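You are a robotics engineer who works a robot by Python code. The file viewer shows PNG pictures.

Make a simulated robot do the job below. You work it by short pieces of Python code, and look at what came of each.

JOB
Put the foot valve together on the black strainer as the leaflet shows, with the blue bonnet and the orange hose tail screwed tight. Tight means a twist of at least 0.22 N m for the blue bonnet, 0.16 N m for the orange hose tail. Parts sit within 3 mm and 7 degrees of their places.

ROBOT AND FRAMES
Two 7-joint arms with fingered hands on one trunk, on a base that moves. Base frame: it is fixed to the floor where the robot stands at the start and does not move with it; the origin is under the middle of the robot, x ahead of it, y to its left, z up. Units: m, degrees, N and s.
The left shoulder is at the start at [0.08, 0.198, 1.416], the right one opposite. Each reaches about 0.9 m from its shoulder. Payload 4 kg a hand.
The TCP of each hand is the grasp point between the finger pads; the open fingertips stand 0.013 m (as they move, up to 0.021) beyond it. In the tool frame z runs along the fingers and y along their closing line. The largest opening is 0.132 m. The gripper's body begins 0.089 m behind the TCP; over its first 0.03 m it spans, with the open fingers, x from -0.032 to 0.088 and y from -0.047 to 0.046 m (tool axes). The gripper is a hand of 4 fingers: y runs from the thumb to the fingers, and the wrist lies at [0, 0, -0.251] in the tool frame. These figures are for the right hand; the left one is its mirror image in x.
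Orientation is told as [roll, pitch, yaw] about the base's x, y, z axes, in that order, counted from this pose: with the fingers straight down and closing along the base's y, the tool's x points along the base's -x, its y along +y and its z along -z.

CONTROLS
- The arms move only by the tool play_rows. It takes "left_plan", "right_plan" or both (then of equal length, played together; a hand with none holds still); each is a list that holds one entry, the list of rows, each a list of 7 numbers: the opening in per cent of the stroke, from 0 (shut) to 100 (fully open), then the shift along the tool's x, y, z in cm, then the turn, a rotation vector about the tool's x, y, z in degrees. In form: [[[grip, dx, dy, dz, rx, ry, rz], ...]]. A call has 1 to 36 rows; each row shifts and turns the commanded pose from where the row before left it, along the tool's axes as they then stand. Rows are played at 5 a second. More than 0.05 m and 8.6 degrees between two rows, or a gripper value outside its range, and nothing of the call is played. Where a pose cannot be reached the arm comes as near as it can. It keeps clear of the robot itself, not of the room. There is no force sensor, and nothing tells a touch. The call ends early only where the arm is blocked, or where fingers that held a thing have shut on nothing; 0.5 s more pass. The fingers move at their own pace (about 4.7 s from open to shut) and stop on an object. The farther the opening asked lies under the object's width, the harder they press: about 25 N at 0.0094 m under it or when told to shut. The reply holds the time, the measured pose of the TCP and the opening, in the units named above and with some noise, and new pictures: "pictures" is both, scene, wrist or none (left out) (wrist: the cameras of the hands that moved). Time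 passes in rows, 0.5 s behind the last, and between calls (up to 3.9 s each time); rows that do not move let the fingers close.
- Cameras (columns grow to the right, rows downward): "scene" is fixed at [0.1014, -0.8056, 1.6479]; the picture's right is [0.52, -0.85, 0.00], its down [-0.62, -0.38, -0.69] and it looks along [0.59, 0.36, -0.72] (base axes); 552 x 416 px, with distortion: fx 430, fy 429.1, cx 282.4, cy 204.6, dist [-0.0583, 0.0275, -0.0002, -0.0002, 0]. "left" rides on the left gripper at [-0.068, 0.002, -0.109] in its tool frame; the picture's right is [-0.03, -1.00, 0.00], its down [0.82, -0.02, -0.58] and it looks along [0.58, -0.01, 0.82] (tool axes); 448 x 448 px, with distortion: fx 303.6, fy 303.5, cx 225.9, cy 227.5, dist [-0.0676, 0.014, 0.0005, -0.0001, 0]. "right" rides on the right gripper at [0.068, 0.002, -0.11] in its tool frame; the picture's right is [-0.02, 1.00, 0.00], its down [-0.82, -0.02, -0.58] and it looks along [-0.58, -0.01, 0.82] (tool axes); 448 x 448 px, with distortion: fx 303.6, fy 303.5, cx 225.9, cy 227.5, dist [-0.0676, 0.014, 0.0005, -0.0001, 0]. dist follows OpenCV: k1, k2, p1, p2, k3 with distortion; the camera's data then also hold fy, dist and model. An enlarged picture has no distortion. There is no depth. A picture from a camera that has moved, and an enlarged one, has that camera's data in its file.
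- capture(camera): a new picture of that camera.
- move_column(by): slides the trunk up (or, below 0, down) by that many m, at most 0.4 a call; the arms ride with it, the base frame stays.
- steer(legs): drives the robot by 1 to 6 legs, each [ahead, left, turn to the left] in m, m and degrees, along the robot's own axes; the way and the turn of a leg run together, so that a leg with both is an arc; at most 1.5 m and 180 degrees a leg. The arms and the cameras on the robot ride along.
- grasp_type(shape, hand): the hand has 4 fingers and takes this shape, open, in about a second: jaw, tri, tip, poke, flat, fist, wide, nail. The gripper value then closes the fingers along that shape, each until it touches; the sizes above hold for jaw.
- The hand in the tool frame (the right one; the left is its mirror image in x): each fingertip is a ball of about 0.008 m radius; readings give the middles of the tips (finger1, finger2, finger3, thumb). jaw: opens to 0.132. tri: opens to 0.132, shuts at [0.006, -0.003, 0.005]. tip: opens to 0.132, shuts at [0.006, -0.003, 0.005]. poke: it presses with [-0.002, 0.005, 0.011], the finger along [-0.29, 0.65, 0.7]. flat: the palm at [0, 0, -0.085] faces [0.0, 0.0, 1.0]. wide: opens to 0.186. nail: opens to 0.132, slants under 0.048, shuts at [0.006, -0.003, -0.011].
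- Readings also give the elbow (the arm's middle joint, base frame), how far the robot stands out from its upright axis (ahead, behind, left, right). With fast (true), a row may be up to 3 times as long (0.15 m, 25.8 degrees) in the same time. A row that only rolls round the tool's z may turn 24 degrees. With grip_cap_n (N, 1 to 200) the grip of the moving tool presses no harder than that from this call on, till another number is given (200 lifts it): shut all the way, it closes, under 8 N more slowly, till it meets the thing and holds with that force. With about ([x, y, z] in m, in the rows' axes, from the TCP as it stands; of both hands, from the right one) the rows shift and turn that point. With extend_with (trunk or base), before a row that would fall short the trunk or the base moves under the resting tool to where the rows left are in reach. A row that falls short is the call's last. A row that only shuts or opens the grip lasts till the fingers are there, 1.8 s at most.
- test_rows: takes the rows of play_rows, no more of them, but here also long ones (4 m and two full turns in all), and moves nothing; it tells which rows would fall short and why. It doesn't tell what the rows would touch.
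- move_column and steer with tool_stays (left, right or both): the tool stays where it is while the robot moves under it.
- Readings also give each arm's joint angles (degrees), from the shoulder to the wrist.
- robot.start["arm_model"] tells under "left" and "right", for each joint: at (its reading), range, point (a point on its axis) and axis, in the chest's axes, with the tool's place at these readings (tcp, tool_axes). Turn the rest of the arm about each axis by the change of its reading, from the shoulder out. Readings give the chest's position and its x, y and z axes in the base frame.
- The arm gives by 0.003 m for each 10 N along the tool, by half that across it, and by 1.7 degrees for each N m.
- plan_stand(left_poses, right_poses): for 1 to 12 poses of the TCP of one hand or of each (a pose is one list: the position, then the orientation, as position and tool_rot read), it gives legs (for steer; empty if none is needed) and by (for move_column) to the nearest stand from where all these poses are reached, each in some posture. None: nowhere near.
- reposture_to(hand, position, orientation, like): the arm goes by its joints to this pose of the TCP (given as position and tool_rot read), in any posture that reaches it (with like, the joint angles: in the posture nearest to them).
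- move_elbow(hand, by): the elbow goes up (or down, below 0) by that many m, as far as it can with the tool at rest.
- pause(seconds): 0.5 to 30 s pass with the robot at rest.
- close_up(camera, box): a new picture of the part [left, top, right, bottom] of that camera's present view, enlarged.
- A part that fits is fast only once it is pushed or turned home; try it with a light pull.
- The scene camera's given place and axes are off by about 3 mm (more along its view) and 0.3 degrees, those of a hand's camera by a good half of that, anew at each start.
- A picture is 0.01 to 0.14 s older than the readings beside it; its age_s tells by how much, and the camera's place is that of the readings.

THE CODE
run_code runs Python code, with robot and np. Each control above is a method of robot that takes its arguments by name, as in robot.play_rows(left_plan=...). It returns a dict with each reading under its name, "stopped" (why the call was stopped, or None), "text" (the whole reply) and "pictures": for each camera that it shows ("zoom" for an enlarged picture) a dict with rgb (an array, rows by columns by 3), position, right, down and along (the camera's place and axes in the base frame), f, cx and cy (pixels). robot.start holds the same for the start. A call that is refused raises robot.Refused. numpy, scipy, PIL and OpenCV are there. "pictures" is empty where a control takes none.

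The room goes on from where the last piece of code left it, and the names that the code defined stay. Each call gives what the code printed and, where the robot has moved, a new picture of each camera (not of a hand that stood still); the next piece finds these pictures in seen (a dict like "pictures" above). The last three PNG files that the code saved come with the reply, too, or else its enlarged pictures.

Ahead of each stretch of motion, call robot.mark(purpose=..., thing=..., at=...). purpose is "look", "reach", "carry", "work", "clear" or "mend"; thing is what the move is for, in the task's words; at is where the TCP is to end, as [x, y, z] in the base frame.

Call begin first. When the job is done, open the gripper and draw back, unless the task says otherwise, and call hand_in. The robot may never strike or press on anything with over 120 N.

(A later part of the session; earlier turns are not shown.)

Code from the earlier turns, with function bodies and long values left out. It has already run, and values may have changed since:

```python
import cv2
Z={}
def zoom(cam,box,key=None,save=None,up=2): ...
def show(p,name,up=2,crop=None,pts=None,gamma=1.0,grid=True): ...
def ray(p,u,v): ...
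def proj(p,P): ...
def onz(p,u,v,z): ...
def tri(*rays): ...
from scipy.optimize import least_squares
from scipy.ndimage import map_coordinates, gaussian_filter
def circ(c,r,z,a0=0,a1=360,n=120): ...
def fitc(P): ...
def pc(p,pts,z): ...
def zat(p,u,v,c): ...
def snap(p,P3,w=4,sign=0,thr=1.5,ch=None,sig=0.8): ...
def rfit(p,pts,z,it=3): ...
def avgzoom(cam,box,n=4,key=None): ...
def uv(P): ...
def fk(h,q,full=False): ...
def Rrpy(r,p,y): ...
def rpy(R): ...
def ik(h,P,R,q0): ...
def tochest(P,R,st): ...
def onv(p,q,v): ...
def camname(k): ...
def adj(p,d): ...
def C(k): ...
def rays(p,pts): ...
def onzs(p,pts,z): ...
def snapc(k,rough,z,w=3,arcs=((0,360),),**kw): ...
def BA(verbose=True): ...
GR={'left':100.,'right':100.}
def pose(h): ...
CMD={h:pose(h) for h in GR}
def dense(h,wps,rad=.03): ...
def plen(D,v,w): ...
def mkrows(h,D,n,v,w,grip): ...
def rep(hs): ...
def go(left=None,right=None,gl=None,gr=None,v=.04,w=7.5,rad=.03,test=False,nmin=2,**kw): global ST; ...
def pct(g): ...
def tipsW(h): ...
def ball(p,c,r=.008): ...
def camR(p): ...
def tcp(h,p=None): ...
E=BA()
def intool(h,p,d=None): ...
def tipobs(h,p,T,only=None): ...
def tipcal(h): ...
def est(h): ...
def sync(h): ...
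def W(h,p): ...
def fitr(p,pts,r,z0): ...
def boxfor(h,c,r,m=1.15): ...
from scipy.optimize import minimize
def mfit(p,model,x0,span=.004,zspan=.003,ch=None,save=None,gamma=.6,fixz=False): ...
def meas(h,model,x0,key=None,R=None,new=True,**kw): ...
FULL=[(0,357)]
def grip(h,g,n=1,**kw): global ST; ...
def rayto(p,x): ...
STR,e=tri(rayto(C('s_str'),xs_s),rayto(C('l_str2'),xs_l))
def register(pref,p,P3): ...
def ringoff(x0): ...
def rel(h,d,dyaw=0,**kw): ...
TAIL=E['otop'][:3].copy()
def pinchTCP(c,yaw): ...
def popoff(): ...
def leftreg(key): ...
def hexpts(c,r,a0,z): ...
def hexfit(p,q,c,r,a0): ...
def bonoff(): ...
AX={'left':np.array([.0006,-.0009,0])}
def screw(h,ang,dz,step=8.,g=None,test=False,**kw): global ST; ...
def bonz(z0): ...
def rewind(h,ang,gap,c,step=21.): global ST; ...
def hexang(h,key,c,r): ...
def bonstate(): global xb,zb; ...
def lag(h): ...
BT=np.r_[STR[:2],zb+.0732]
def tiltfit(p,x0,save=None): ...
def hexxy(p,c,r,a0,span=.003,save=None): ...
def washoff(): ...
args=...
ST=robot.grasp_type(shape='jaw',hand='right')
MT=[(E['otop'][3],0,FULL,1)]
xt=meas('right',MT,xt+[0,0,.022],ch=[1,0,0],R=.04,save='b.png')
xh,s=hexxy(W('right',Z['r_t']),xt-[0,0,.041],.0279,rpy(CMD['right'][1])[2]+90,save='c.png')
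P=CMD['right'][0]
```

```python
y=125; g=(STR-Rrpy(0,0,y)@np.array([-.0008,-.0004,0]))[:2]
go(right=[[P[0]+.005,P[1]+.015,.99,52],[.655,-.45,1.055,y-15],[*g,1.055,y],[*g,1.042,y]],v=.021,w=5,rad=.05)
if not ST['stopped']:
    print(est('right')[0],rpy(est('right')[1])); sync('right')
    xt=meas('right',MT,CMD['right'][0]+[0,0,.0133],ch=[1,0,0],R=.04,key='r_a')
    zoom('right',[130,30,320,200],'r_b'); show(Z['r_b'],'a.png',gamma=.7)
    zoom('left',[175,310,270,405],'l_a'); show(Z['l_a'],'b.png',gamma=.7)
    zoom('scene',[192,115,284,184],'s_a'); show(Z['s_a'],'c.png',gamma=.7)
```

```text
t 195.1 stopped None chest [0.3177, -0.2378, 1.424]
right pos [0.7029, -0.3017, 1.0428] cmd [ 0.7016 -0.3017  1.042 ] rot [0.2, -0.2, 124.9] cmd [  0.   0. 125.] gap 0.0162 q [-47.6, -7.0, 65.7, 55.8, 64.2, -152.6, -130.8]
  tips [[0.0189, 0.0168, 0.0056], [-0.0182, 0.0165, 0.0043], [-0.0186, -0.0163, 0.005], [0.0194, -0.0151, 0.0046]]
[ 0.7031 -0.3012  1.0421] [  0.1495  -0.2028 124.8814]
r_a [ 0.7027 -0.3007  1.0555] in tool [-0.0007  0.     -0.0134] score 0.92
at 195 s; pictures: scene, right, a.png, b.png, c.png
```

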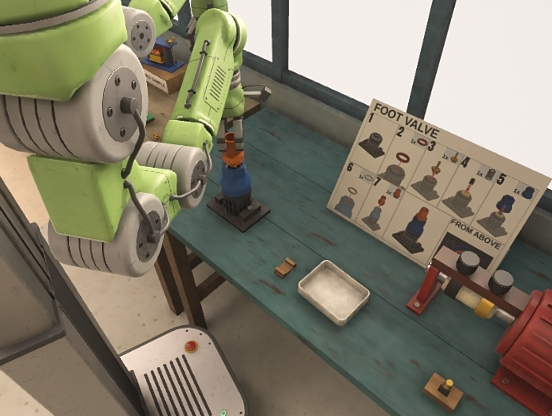

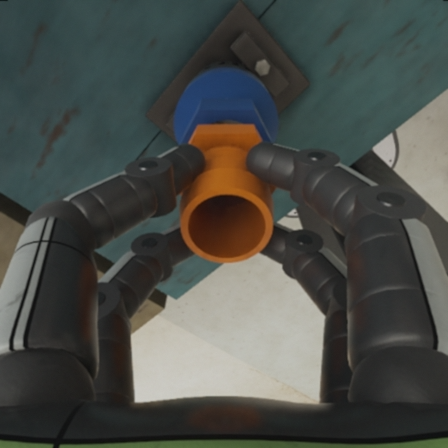

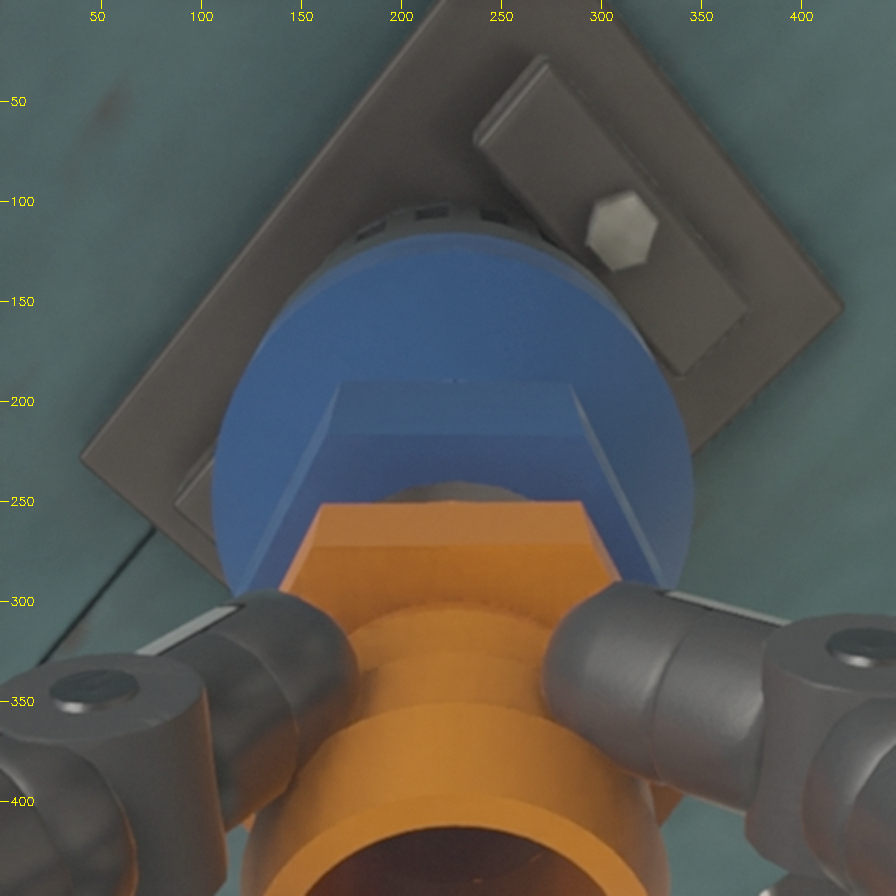

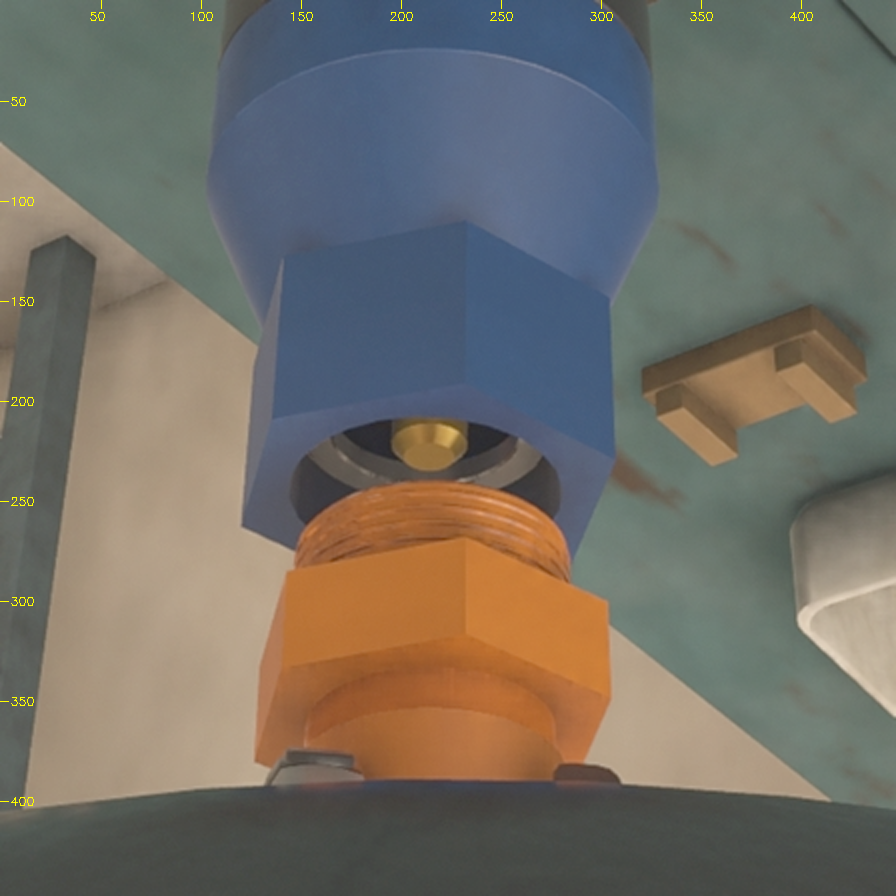

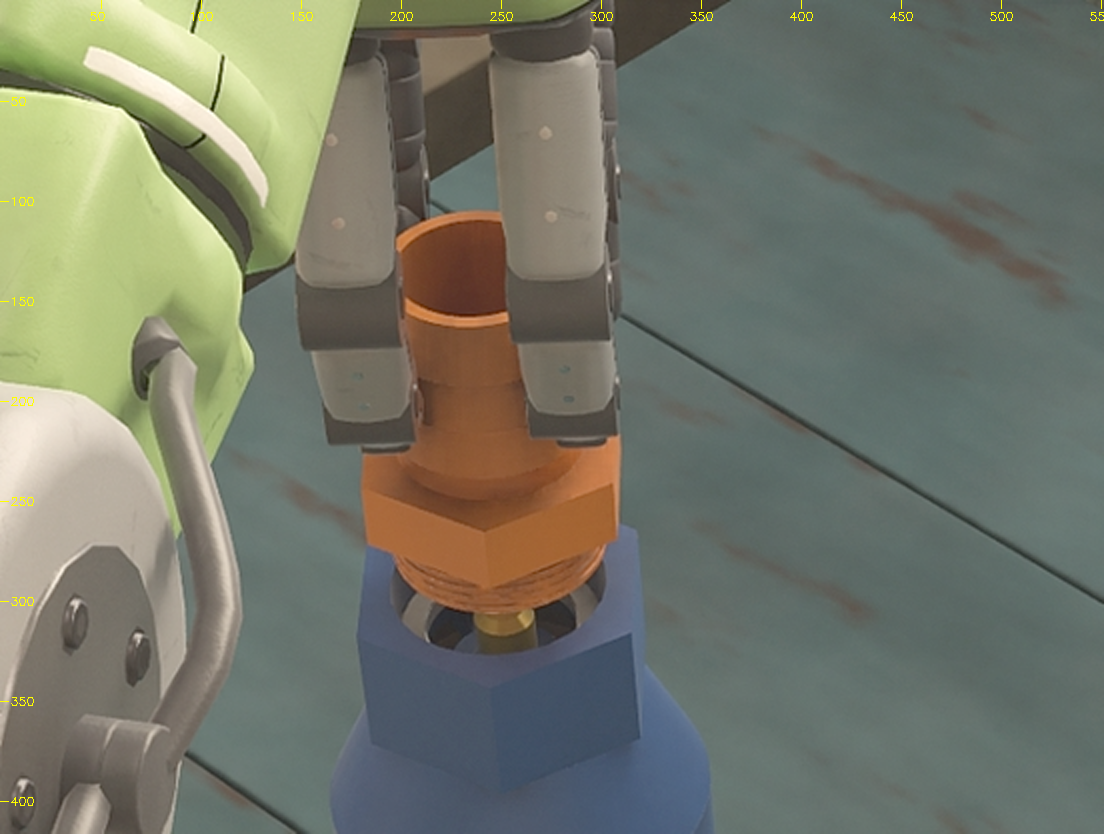

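```python
def hexat(p,q,c,r,a0):
    q=np.array(q,float); u=proj(p,hexpts(c,r,a0,c[2])); idx=[np.argmin(np.linalg.norm(u-k,axis=1)) for k in q]
    s=least_squares(lambda x:(proj(p,hexpts(x,r,x[2]*1000,c[2]))[idx]-q).ravel(),np.r_[c[:2],a0/1000],x_scale=1e-3); return np.r_[s.x[:2],c[2]],s.x[2]*1000,s.fun.std()
HB=xt-[0,0,.0548]; rr=[]
for p,qt,qb in [(C('l_a'),[(143,285.5),(232,269),(303.5,301)],[(136,209),(233,191),(307,230),(121,263)]),(C('s_a'),[(184,270),(243,294),(308.5,269)],[(178,318),(245,343),(315,316)]),(W('right',Z['r_b']),[(160.5,251.5),(290,250)],[(163,217),(293.5,216.5)])]:
    a=hexat(p,qt,HB,.0279,34); b=hexat(p,qb,BT,.031,33); print(a[0]-b[0],np.round(a[1:],1),np.round(b[1:],1)); rr.append((p['position']+BT-b[0],rayto(p,a[0])[1]))
X,e=tri(*rr); print(X-BT,e)
REF={k:Z[k] for k in ['l_a','s_a']}; REFX=X.copy()
```

```text
[ 0.0015 -0.0003  0.0228] [34.4  1. ] [33.   0.7]
[ 0.0009 -0.0016  0.0228] [31.8  0.4] [32.9  0.3]
[ 0.0013 -0.0009  0.0228] [34.   0.4] [33.5  0.4]
[ 0.0012 -0.0009  0.0224] [np.float64(0.00022862250421640015), np.float64(0.0003464482032854716), np.float64(0.0001619085448908359)]
at 195 s; pictures: none, as the robot has not moved
```

```python
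rel('right',[-.0008,.0005,-.008],v=.005)
def track(ref,new,box):
    x0,y0,x1,y1=box; m=cv2.matchTemplate(new['rgb'],np.ascontiguousarray(ref['rgb'][y0:y1,x0:x1]),cv2.TM_CCOEFF_NORMED); _,mx,_,(x,y)=cv2.minMaxLoc(m)
    sp=lambda a,b,c:(a-c)/(2*(a-2*b+c))
    return np.array([x+sp(*m[y,x-1:x+2])-x0,y+sp(*m[y-1:y+2,x])-y0]),mx
def orange(p):
    q=dict(p); im=p['rgb'].astype(float); k=np.clip((im[...,0]-im[...,2]-45)/30,0,1)[...,None]; q['rgb']=(im*k).astype(np.uint8); return q
REF['r_b']=Z['r_b']
def tailoff():
    zoom('right',[130,30,320,200],'r_b'); zoom('left',[175,310,270,405],'l_a'); zoom('scene',[192,115,284,184],'s_a')
    show(Z['r_b'],'a.png',gamma=.7); show(Z['l_a'],'b.png',gamma=.7); show(Z['s_a'],'c.png',gamma=.7)
    dl,m1=track(orange(REF['l_a']),orange(Z['l_a']),(120,272,312,365)); dlb,m2=track(REF['l_a'],Z['l_a'],(95,10,335,170)); ds,m3=track(orange(REF['s_a']),orange(Z['s_a']),(175,200,315,285))
    HB=CMD['right'][0]+[0,0,.0134-.0548]; rr=[]
    for p,qt,qb in [(C('l_a'),np.array([(143,285.5),(232,269),(303.5,301)])+dl,np.array([(136,209),(233,191),(307,230),(121,263)])+dlb),(C('s_a'),np.array([(184,270),(243,294),(308.5,269)])+ds,[(178,318),(245,343),(315,316)])]:
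        a=hexat(p,qt,HB,.0279,34); b=hexat(p,qb,BT,.031,33); print(a[0]-b[0]); rr.append((p['position']+BT-b[0],rayto(p,a[0])[1]))
    X,e=tri(*rr); print('tail',X-BT,e[0],np.round([m1,m2,m3],2)); return X-BT
off=tailoff()
```

```text
t 196.4 stopped None chest [0.3171, -0.2373, 1.4257]
right pos [0.7037, -0.3008, 1.0329] cmd [ 0.7023 -0.3007  1.0341] rot [0.2, -0.2, 124.9] cmd [  0.1  -0.2 124.9] gap 0.0162 q [-47.6, -7.2, 64.7, 55.6, 61.3, -149.2, -133.6]
  tips [[0.0189, 0.0168, 0.0056], [-0.0182, 0.0165, 0.0043], [-0.0186, -0.0163, 0.005], [0.0194, -0.0151, 0.0046]]
[0.0022 0.0003 0.0148]
[ 0.0012 -0.0018  0.0148]
tail [ 0.0016 -0.001   0.0141] 0.00042213621242862166 [0.92 0.99 0.97]
at 196 s; pictures: scene, right, a.png, b.png, c.png
```

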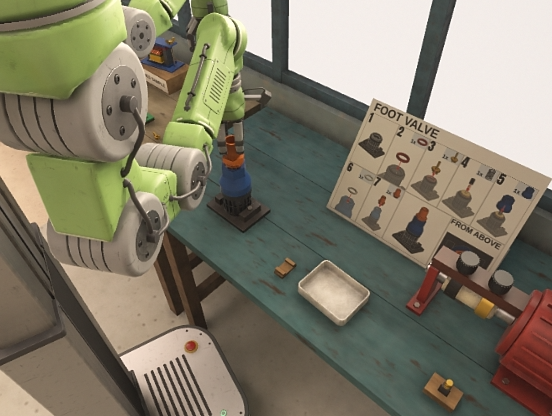

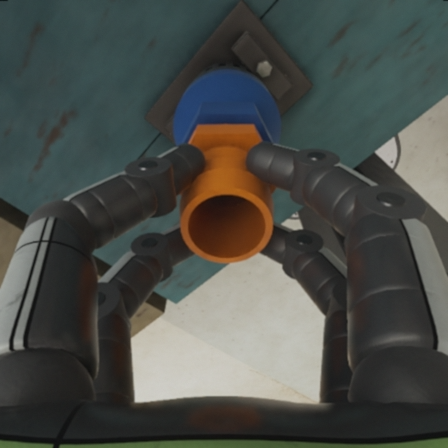

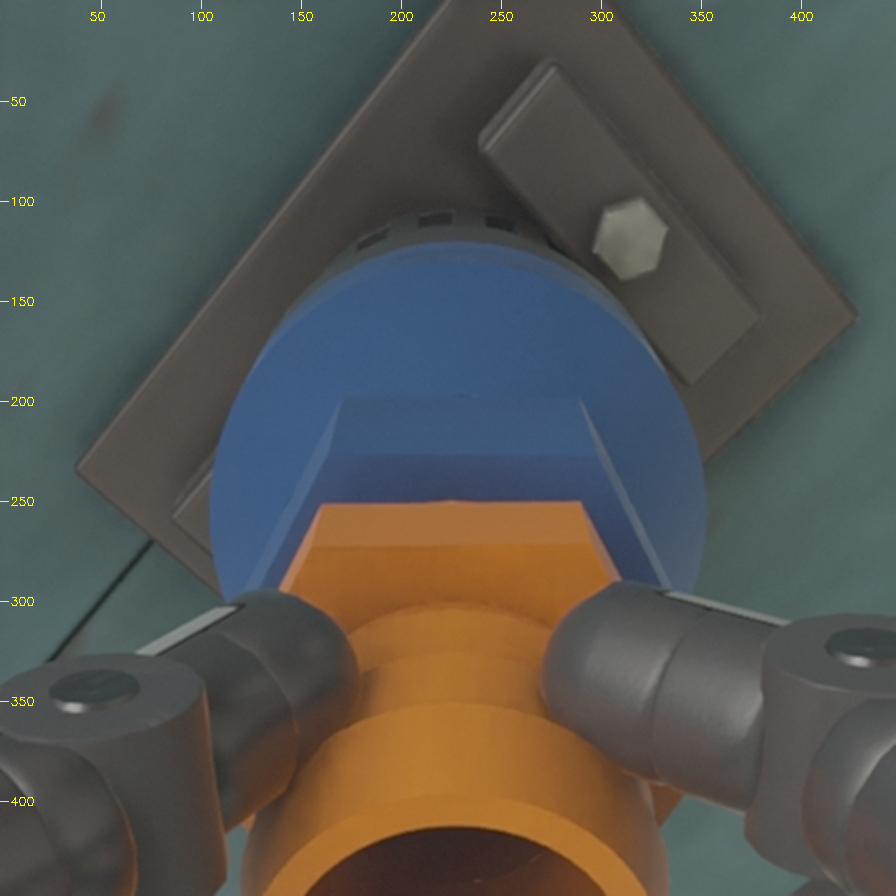

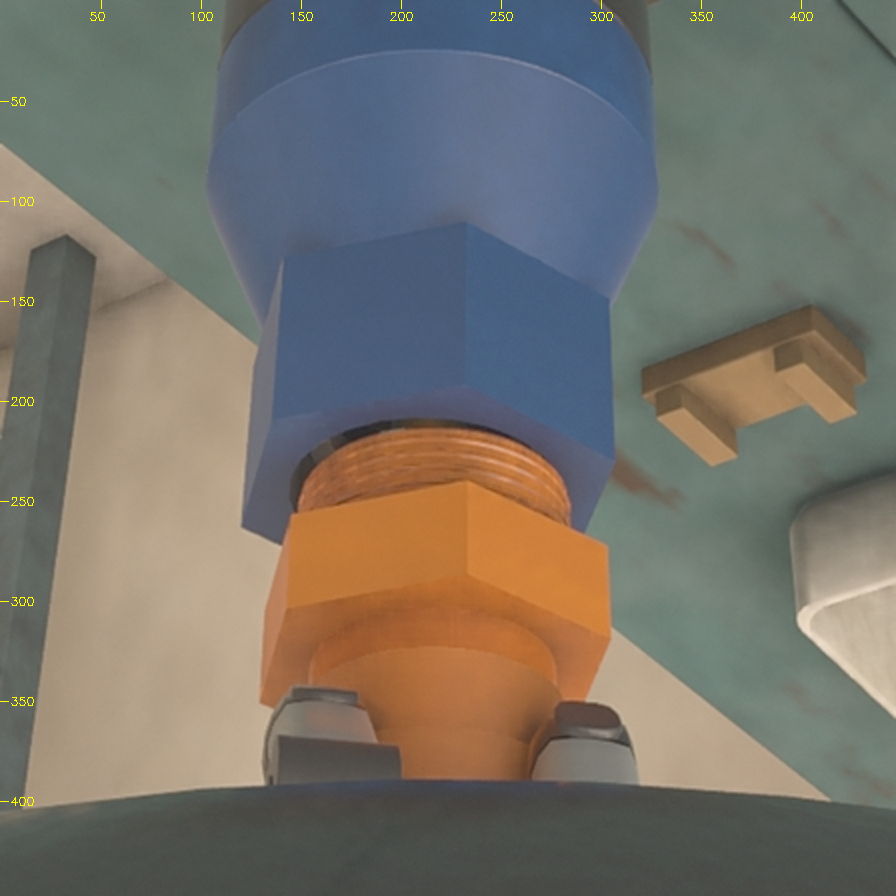

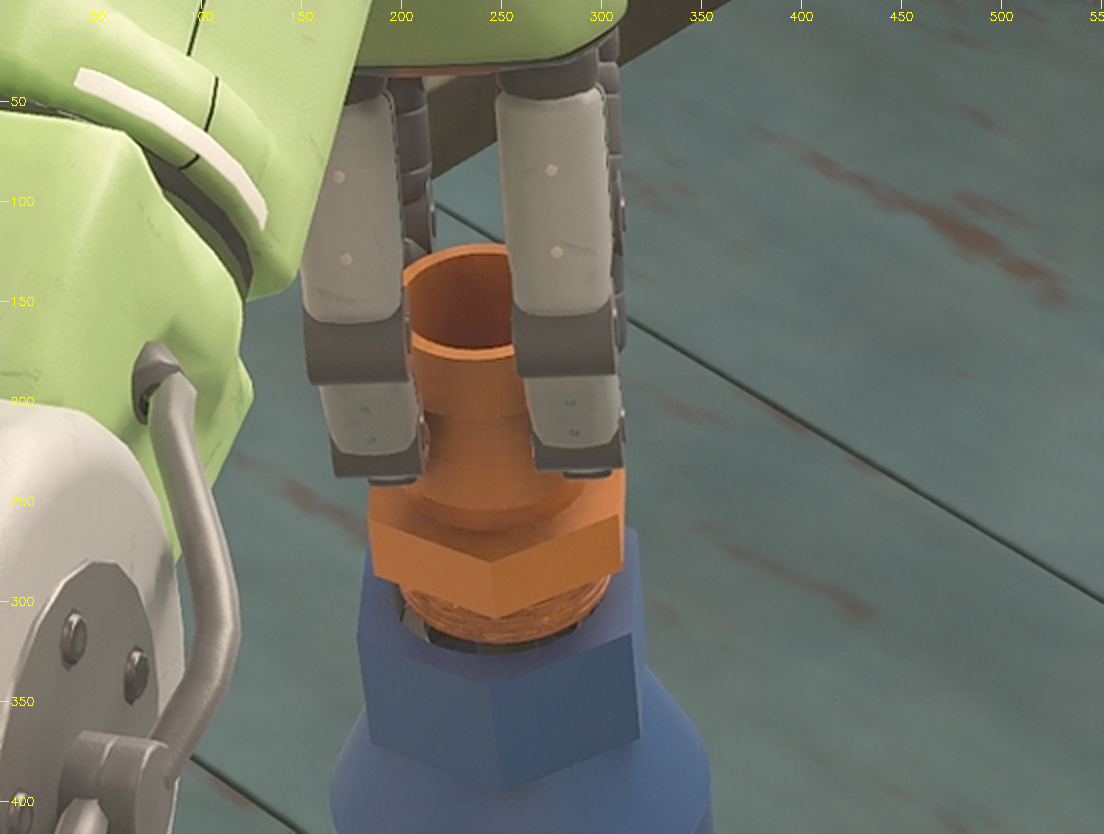

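```python
rel('right',[-.0011,.0006,-.0007],v=.003)
off=tailoff()
```

```text
t 197.4 stopped None chest [0.3171, -0.2372, 1.4257]
right pos [0.7026, -0.2991, 1.0328] cmd [ 0.7012 -0.3001  1.0334] rot [0.2, -0.2, 124.9] cmd [  0.1  -0.2 124.9] gap 0.0162 q [-47.7, -7.4, 64.7, 55.7, 61.3, -149.2, -133.6]
  tips [[0.0189, 0.0168, 0.0056], [-0.0182, 0.0165, 0.0043], [-0.0186, -0.0163, 0.005], [0.0194, -0.0151, 0.0046]]
[0.001  0.0006 0.0141]
[ 0.0009 -0.0008  0.0141]
tail [ 0.0008 -0.0002  0.0138] 0.00048081106335762897 [0.92 0.99 0.97]
at 197 s; pictures: scene, a.png, b.png, c.png
```

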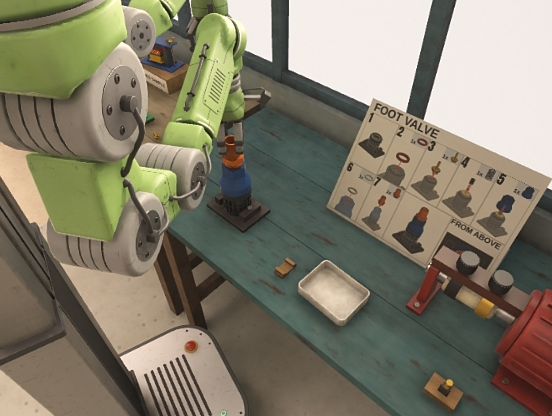

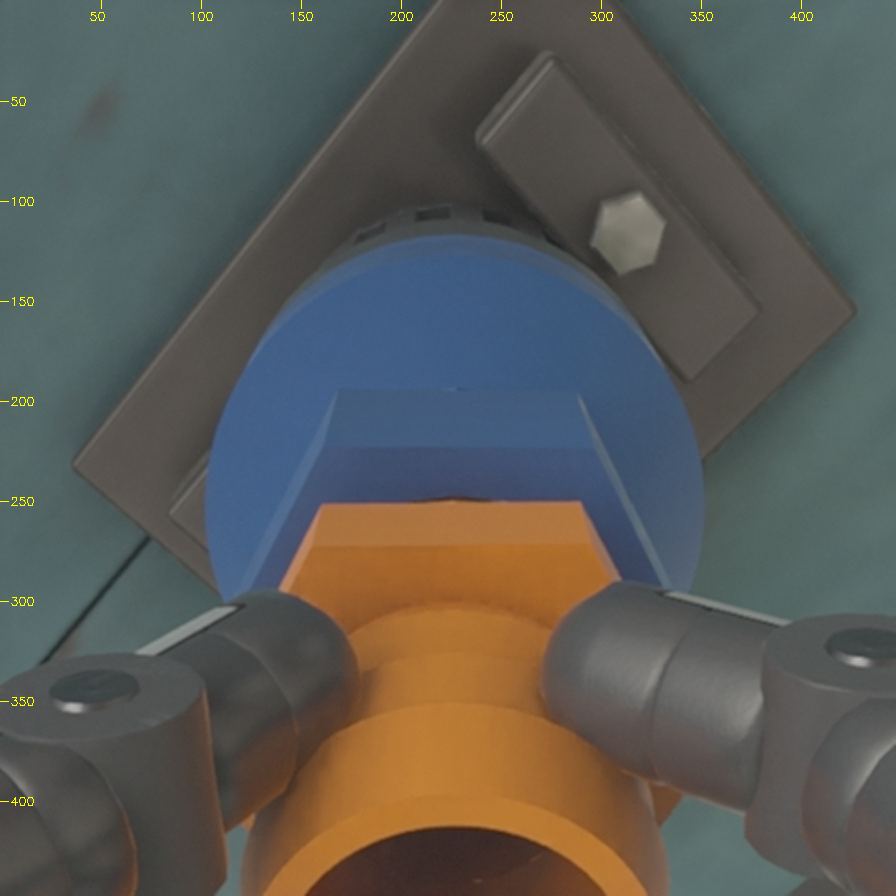

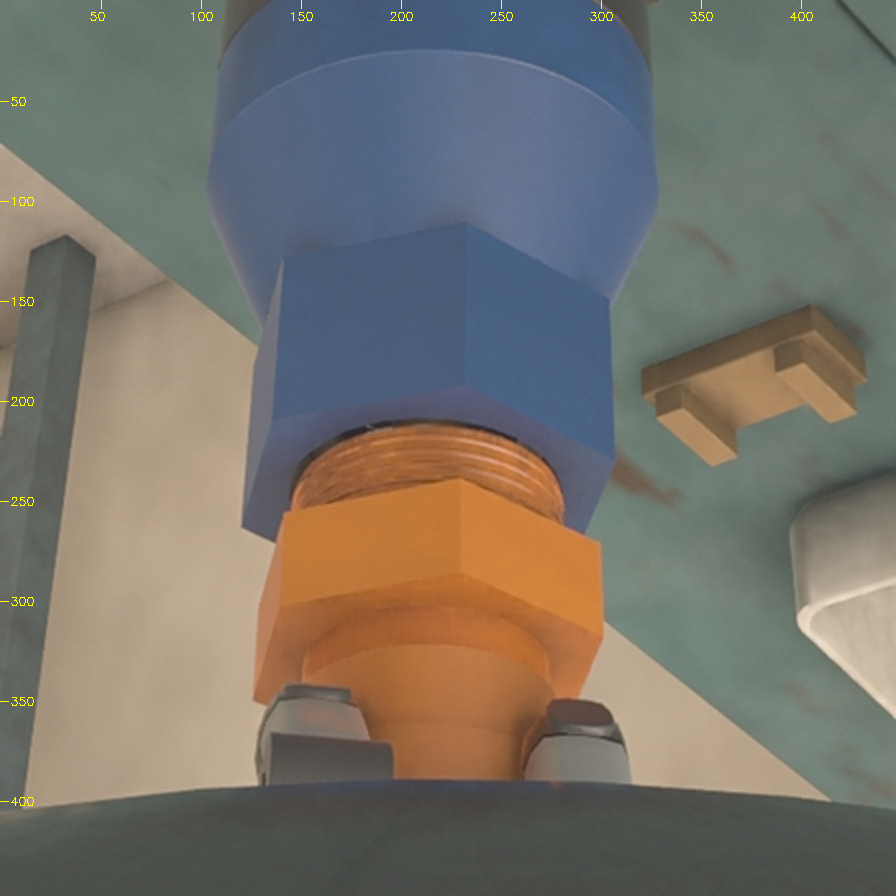

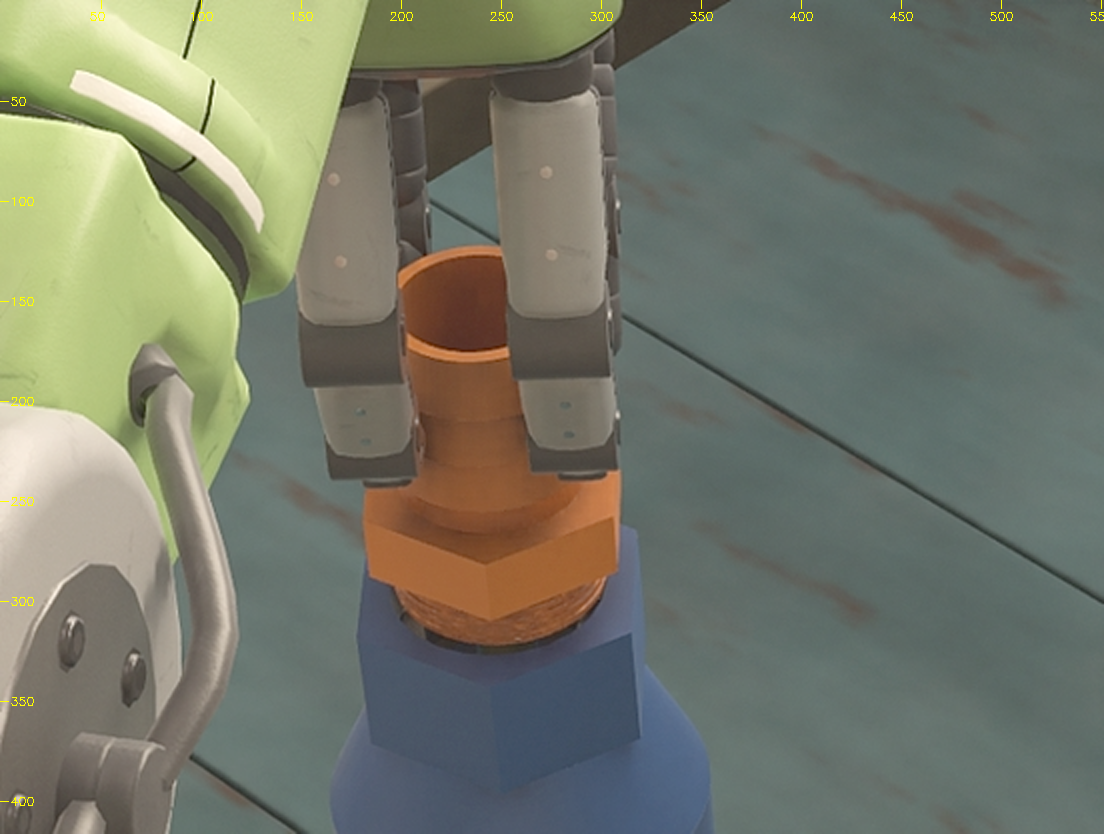

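```python
P,R=CMD['right']; e=rpy(R)
go(right=[[*(P+[-.0005,-.0001,-.001]),*e],[*(P+[-.0005,-.0001,-.0058]),*e]],v=.002,rad=.001)
print(est('right')[0]-CMD['right'][0]); off=tailoff()
xt=meas('right',MT,CMD['right'][0]+[0,0,.0133],ch=[1,0,0],R=.04,key='r_a')
```

```text
t 198.7 stopped None chest [0.3169, -0.2368, 1.4258]
right pos [0.7019, -0.3004, 1.0291] cmd [ 0.7007 -0.3002  1.0276] rot [0.1, -0.2, 124.9] cmd [  0.1  -0.2 124.9] gap 0.0161 q [-47.8, -7.6, 64.0, 56.5, 60.7, -148.5, -134.2]
  tips [[0.0175, 0.0163, 0.0044], [-0.0182, 0.0165, 0.0043], [-0.0186, -0.0163, 0.005], [0.0194, -0.0151, 0.0046]]
[0.0014 0.0002 0.0016]
[-0.0031 -0.0026  0.0083]
[0.0019 0.0012 0.0083]
tail [-0.0002 -0.0002  0.0104] 0.0002705422658290045 [0.88 0.99 0.95]
r_a [ 0.7004 -0.2992  1.041 ] in tool [-0.0011 -0.0003 -0.0134] score 0.92
at 199 s; pictures: scene, right, a.png, b.png, c.png
```

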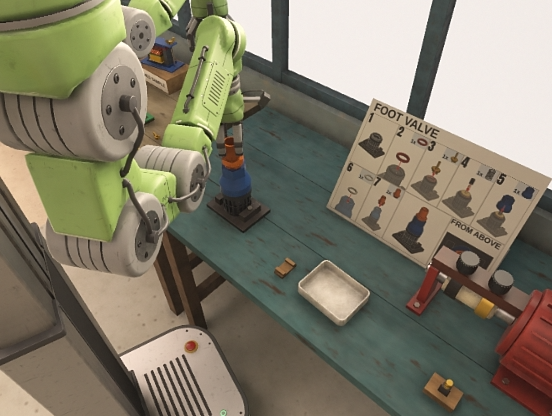

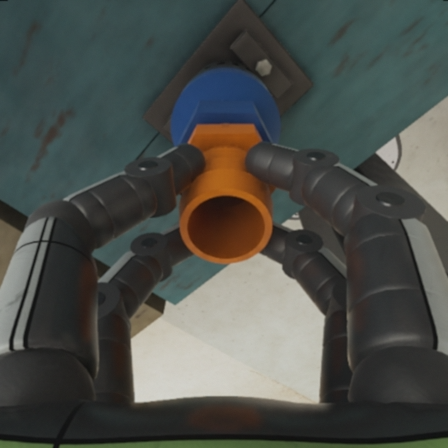

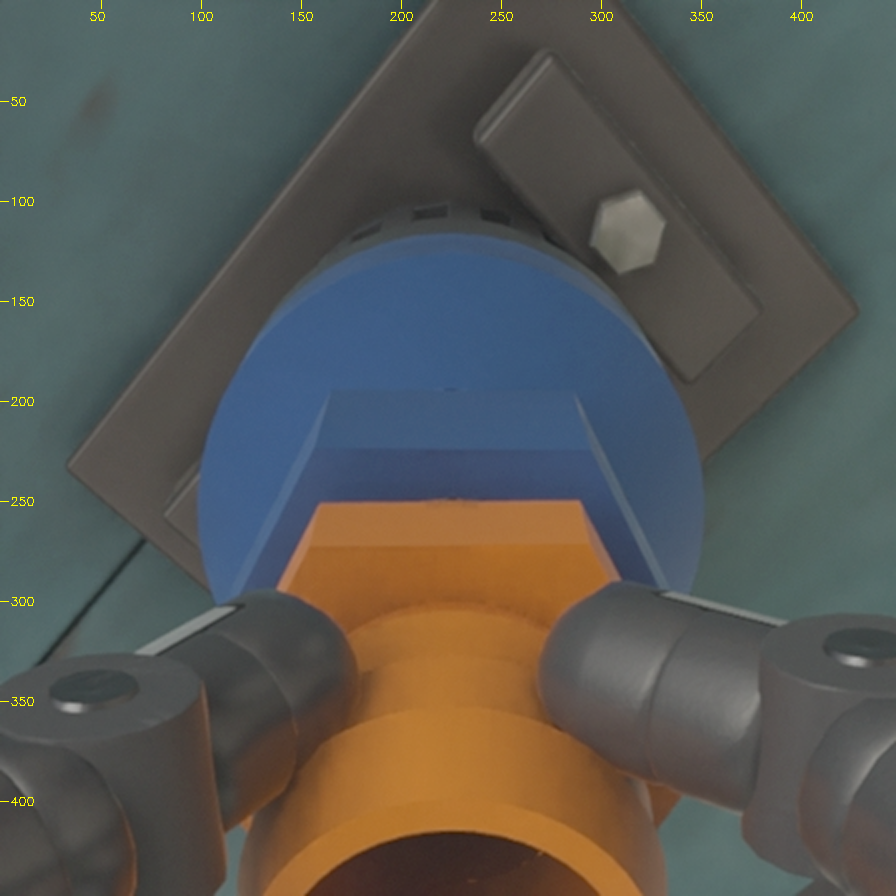

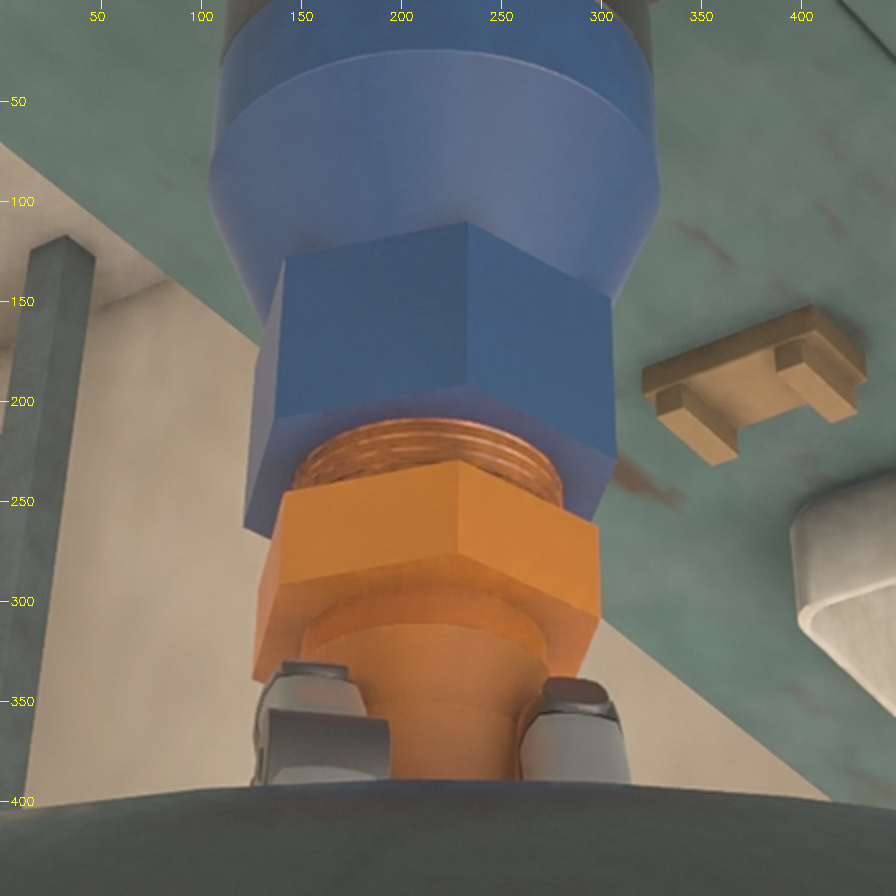

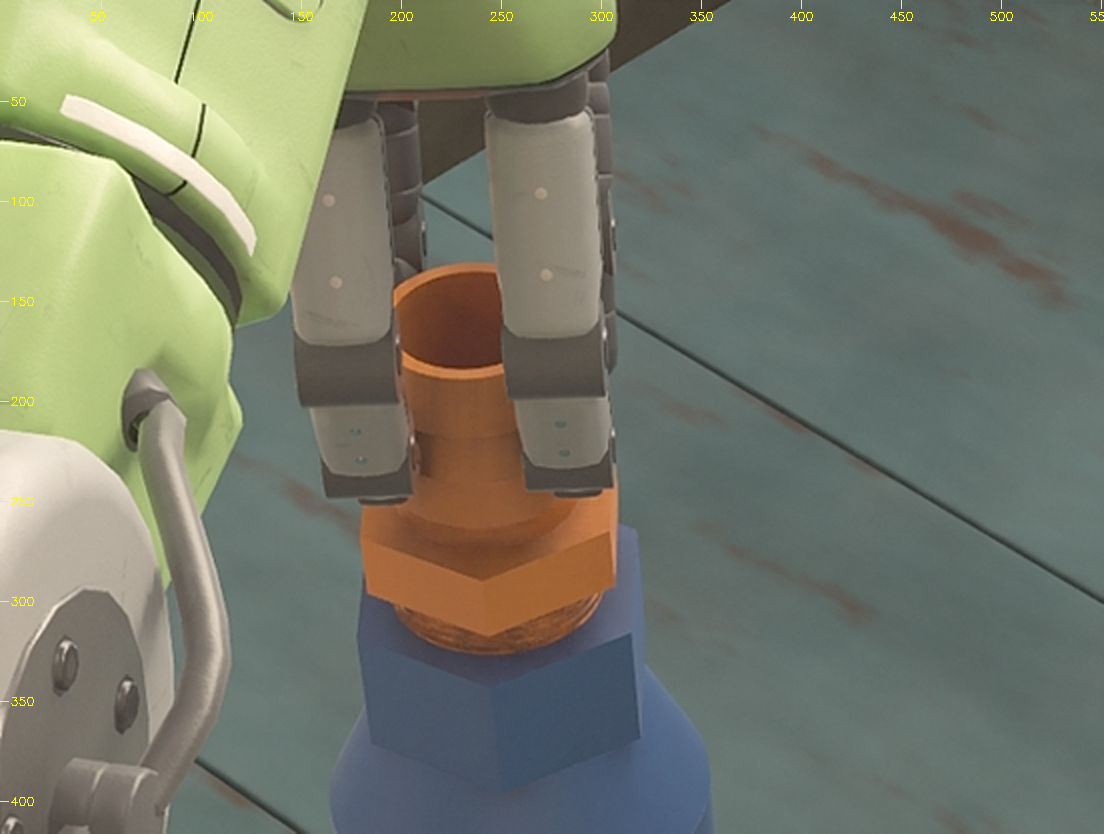

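```python
def tailstate(z0,save=True):
    zoom('left',[175,310,270,405],'l_a'); p=C('l_a'); dlb,_=track(REF['l_a'],Z['l_a'],(95,10,335,170))
    b=hexat(p,np.array([(136,209),(233,191),(307,230),(121,263)])+dlb,BT,.031,33); p['position']=p['position']+BT-b[0]
    g=np.sqrt(p['rgb'][...,0].astype(float)+4); gx=gaussian_filter(g,1.1,order=(0,1)); gy=gaussian_filter(g,1.1,order=(1,0)); v=p['position'][:2]-BT[:2]; v/=np.linalg.norm(v)
    def segs(x):
        H=hexpts(BT,.0279,x[1],BT[2]+x[0]/1000); up=np.array([0,0,.0142]); S_=[]
        for i in range(6):
            a,b_=H[i],H[(i+1)%6]; n=((a+b_)/2-BT)[:2]; n/=np.linalg.norm(n)
            if n@v>.15: S_+=[(a,b_),(a+up,b_+up),(a,a+up),(b_,b_+up)]
        return S_
    def f(x):
        out=[]
        for a,b_ in segs(x):
            u=proj(p,a+np.linspace(.08,.92,12)[:,None]*(b_-a)); t=u[-1]-u[0]; t/=np.linalg.norm(t)
            out.append(np.tanh(4*abs((map_coordinates(gx,u[:,::-1].T,order=1)*t[1]-map_coordinates(gy,u[:,::-1].T,order=1)*t[0]).mean())))
        return -np.mean(out)
    x=min([np.array([z,a]) for z in np.arange(z0-2.4,z0+2.5,.4) for a in np.arange(0,60,1.5)],key=f); s=minimize(f,x,method='Nelder-Mead',options=dict(initial_simplex=x+np.array([[0,0],[.2,0],[0,.7]])))
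    show(p,'b.png',gamma=.7,pts=proj(p,np.vstack([a+np.linspace(0,1,8)[:,None]*(b_-a) for a,b_ in segs(s.x)])))
    y=rpy(est('right')[1])[2]; slip=(s.x[1]-y-90+30)%60-30
    print('hexagon %.2f mm over the bonnet, corner at %.1f, against hand %.1f, score %.2f'%(s.x[0],s.x[1],slip,-s.fun)); return s.x[0],s.x[1],slip
ts=tailstate(10.4)
AX['right']=np.array([-.0007,-.0002,0])
robot.mark(purpose='work',thing='orange hose tail',at=[float(STR[0]),float(STR[1]),1.02])
screw('right',110,.001,step=8.2)
ts=tailstate(ts[0]-.7)
xt=meas('right',MT,CMD['right'][0]+[0,0,.0133],ch=[1,0,0],R=.04,key='r_a',save='a.png')
```

```text
hexagon 10.12 mm over the bonnet, corner at 34.5, against hand -0.3, score 0.85
t 202.1 stopped None chest [0.3164, -0.237, 1.4257]
right pos [0.7004, -0.3002, 1.0285] cmd [ 0.6997 -0.2995  1.0266] rot [-0.1, -0.1, 15.0] cmd [ 0.1 -0.2 14.9] gap 0.0168 q [-47.9, -14.3, 83.4, 35.9, 48.5, -132.3, -36.3]
  tips [[0.0175, 0.0163, 0.0044], [-0.0182, 0.0165, 0.0043], [-0.0186, -0.0163, 0.005], [0.0178, -0.0151, 0.0051]]
est-cmd [ 0.0008 -0.0008  0.0014] rot lag [-0.3213  0.0541  0.0853]
hexagon 9.46 mm over the bonnet, corner at 44.7, against hand -0.3, score 0.84
r_a [ 0.7007 -0.2995  1.0404] in tool [-0.001  -0.0002 -0.0138] score 0.98
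at 202 s; pictures: scene, right, b.png, a.png
```

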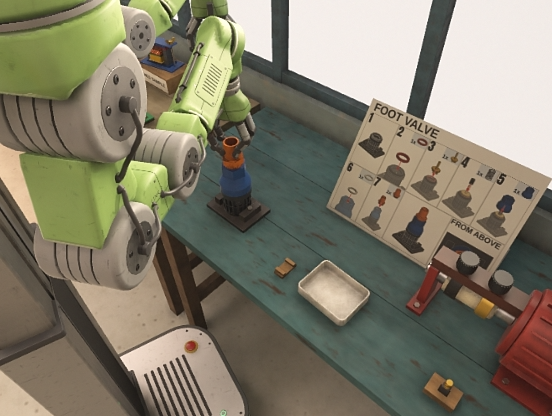

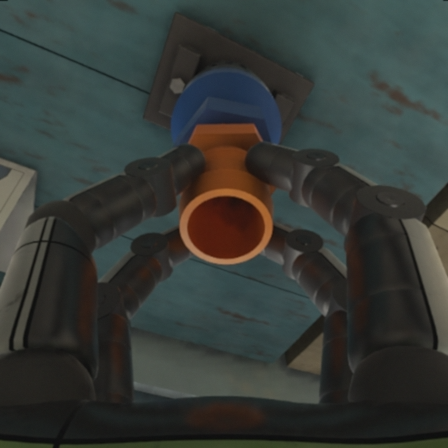

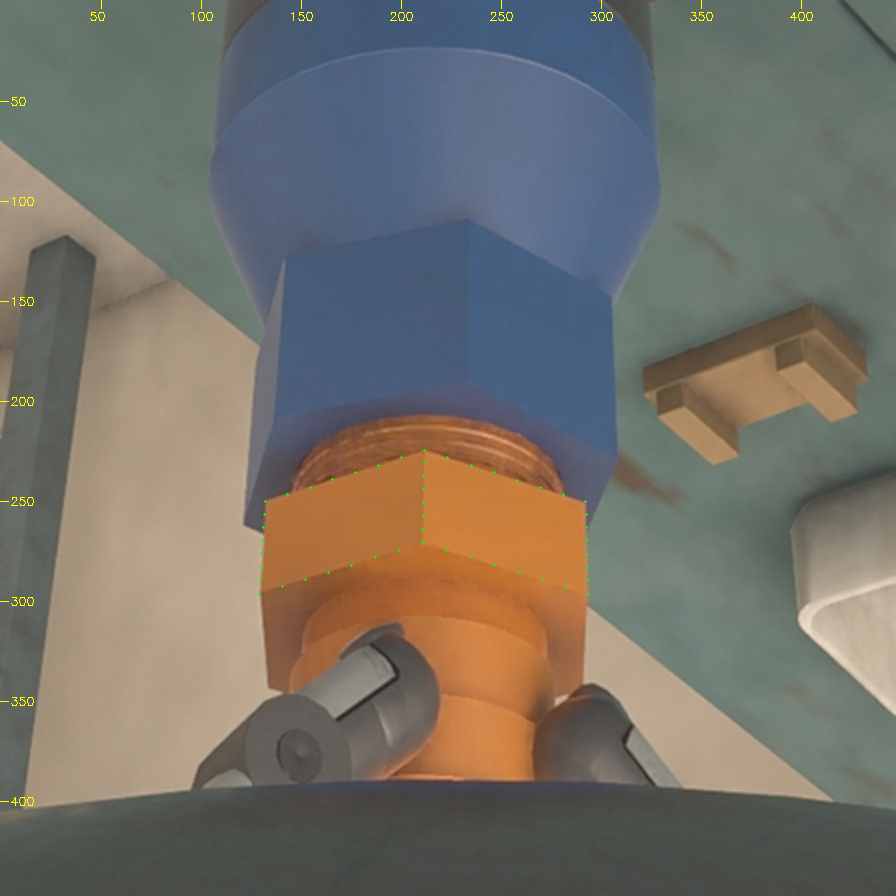

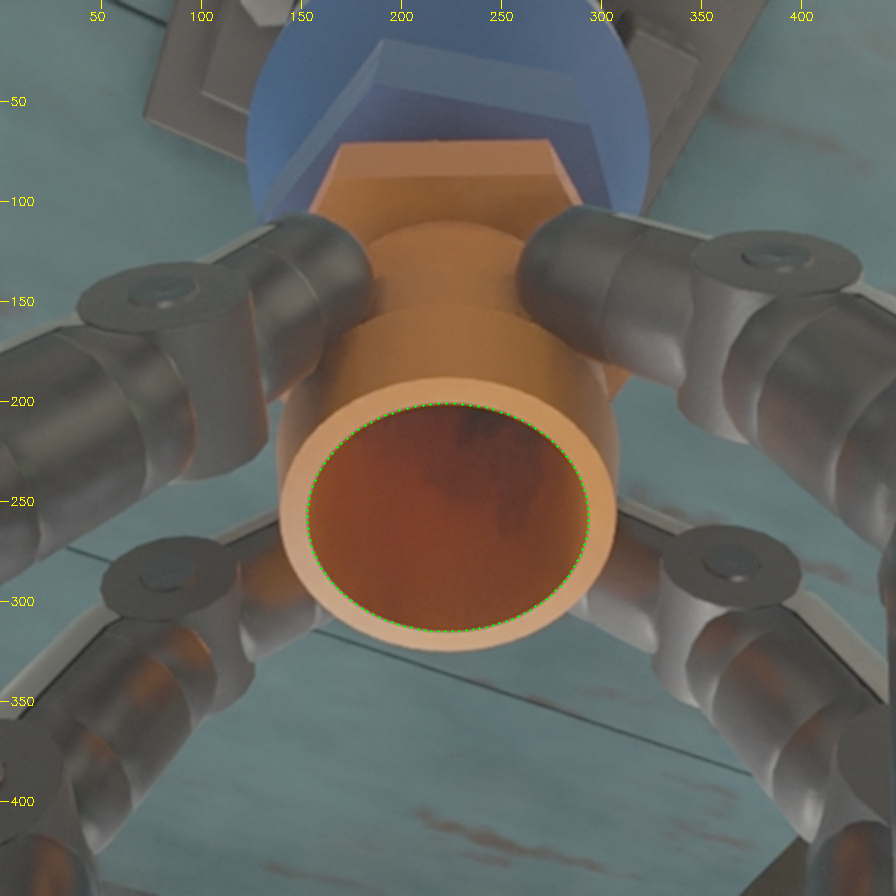

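```python
robot.mark(purpose='work',thing='orange hose tail',at=[0.700,-0.300,1.025])
screw('right',190,.0011,step=8.58)
ts=tailstate(ts[0]-1.1)
```

```text
t 207.2 stopped None chest [0.3166, -0.2368, 1.4201]
right pos [0.7018, -0.3002, 1.0271] cmd [ 0.7012 -0.2997  1.0255] rot [0.2, -0.2, -174.8] cmd [   0.1   -0.2 -175.1] gap 0.0168 q [-48.0, -15.4, 96.4, 17.7, 42.3, -122.6, 147.5]
  tips [[0.0175, 0.0163, 0.0044], [-0.0182, 0.0165, 0.0043], [-0.0186, -0.0163, 0.005], [0.0178, -0.0151, 0.0051]]
est-cmd [0.0004 0.0002 0.0021] rot lag [0.0021 0.0241 0.2676]
hexagon 8.27 mm over the bonnet, corner at 35.0, against hand -0.1, score 0.86
at 207 s; pictures: scene, right, b.png
```

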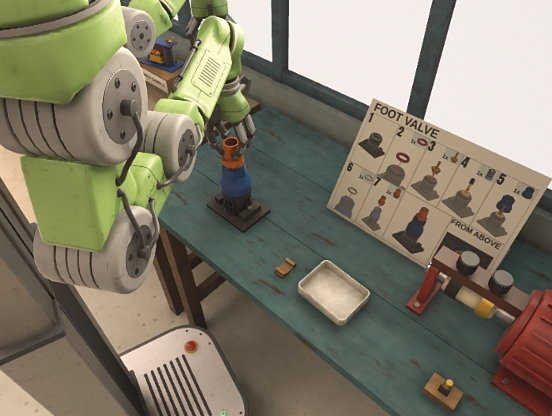

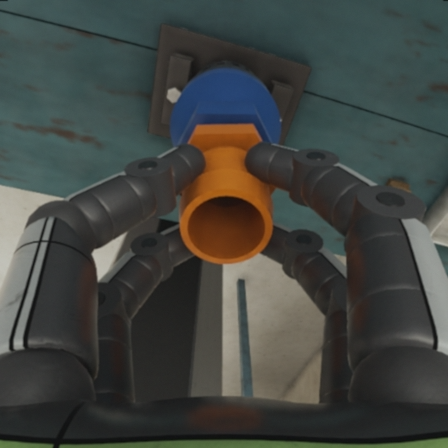

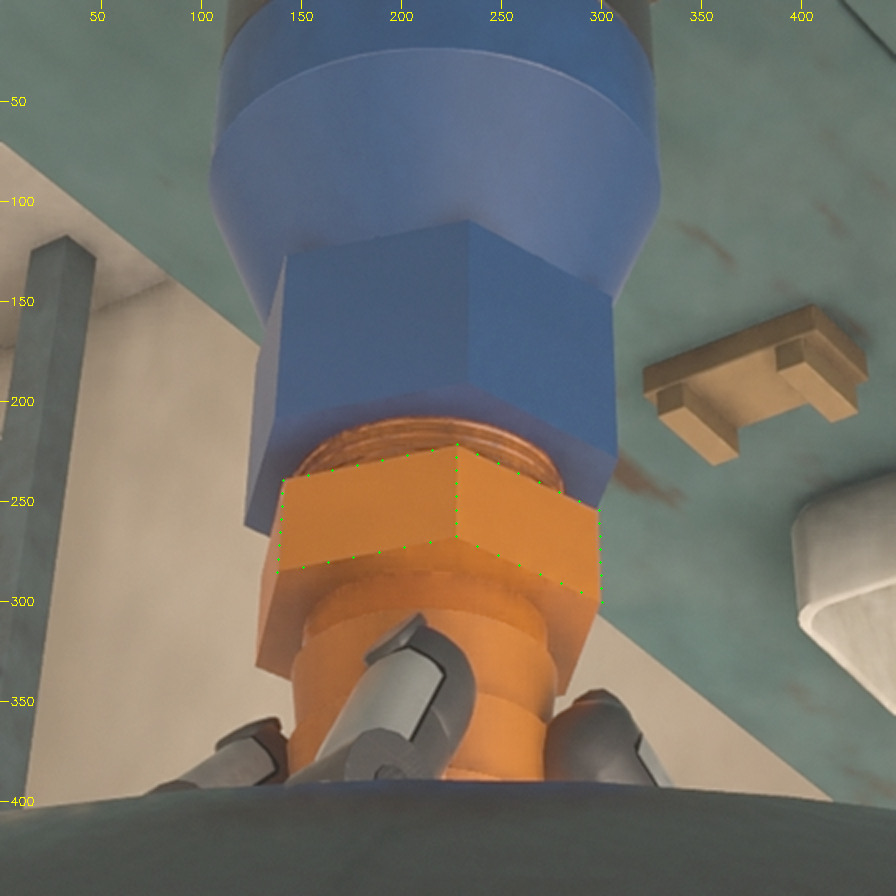

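```python
TOT=300
P,R=CMD['right']; c=P+R@AX['right']+[0.0002,0,.0016]; print(c)
robot.mark(purpose='reach',thing='orange hose tail',at=[float(a) for a in c])
rewind('right',300,.038,c)
x=meas('right',MT,CMD['right'][0]+[0,0,.0133],ch=[1,0,0],R=.04,key='r_a')
ts=tailstate(ts[0])
```

```text
[ 0.7007 -0.2995  1.0271]
t 212.9 stopped None chest [0.3169, -0.237, 1.4226]
right pos [0.7022, -0.3008, 1.029] cmd [ 0.7007 -0.2995  1.0271] rot [0.3, 0.3, 125.0] cmd [  0.3   0.  124.9] gap 0.0374 q [-48.0, -6.3, 61.8, 58.5, 62.6, -151.4, -131.7]
  tips [[0.0178, 0.0271, 0.0054], [-0.0184, 0.0267, 0.0048], [-0.0179, -0.0269, 0.0053], [0.0191, -0.027, 0.005]]
est-cmd [ 0.0019 -0.0015  0.0021] rot lag [-0.2228 -0.1839  0.0987]
r_a [ 0.6995 -0.2984  1.0395] in tool [-0.0016  0.0004 -0.0123] score 0.91
hexagon 8.39 mm over the bonnet, corner at 35.5, against hand 0.5, score 0.80
at 213 s; pictures: scene, right, b.png
```

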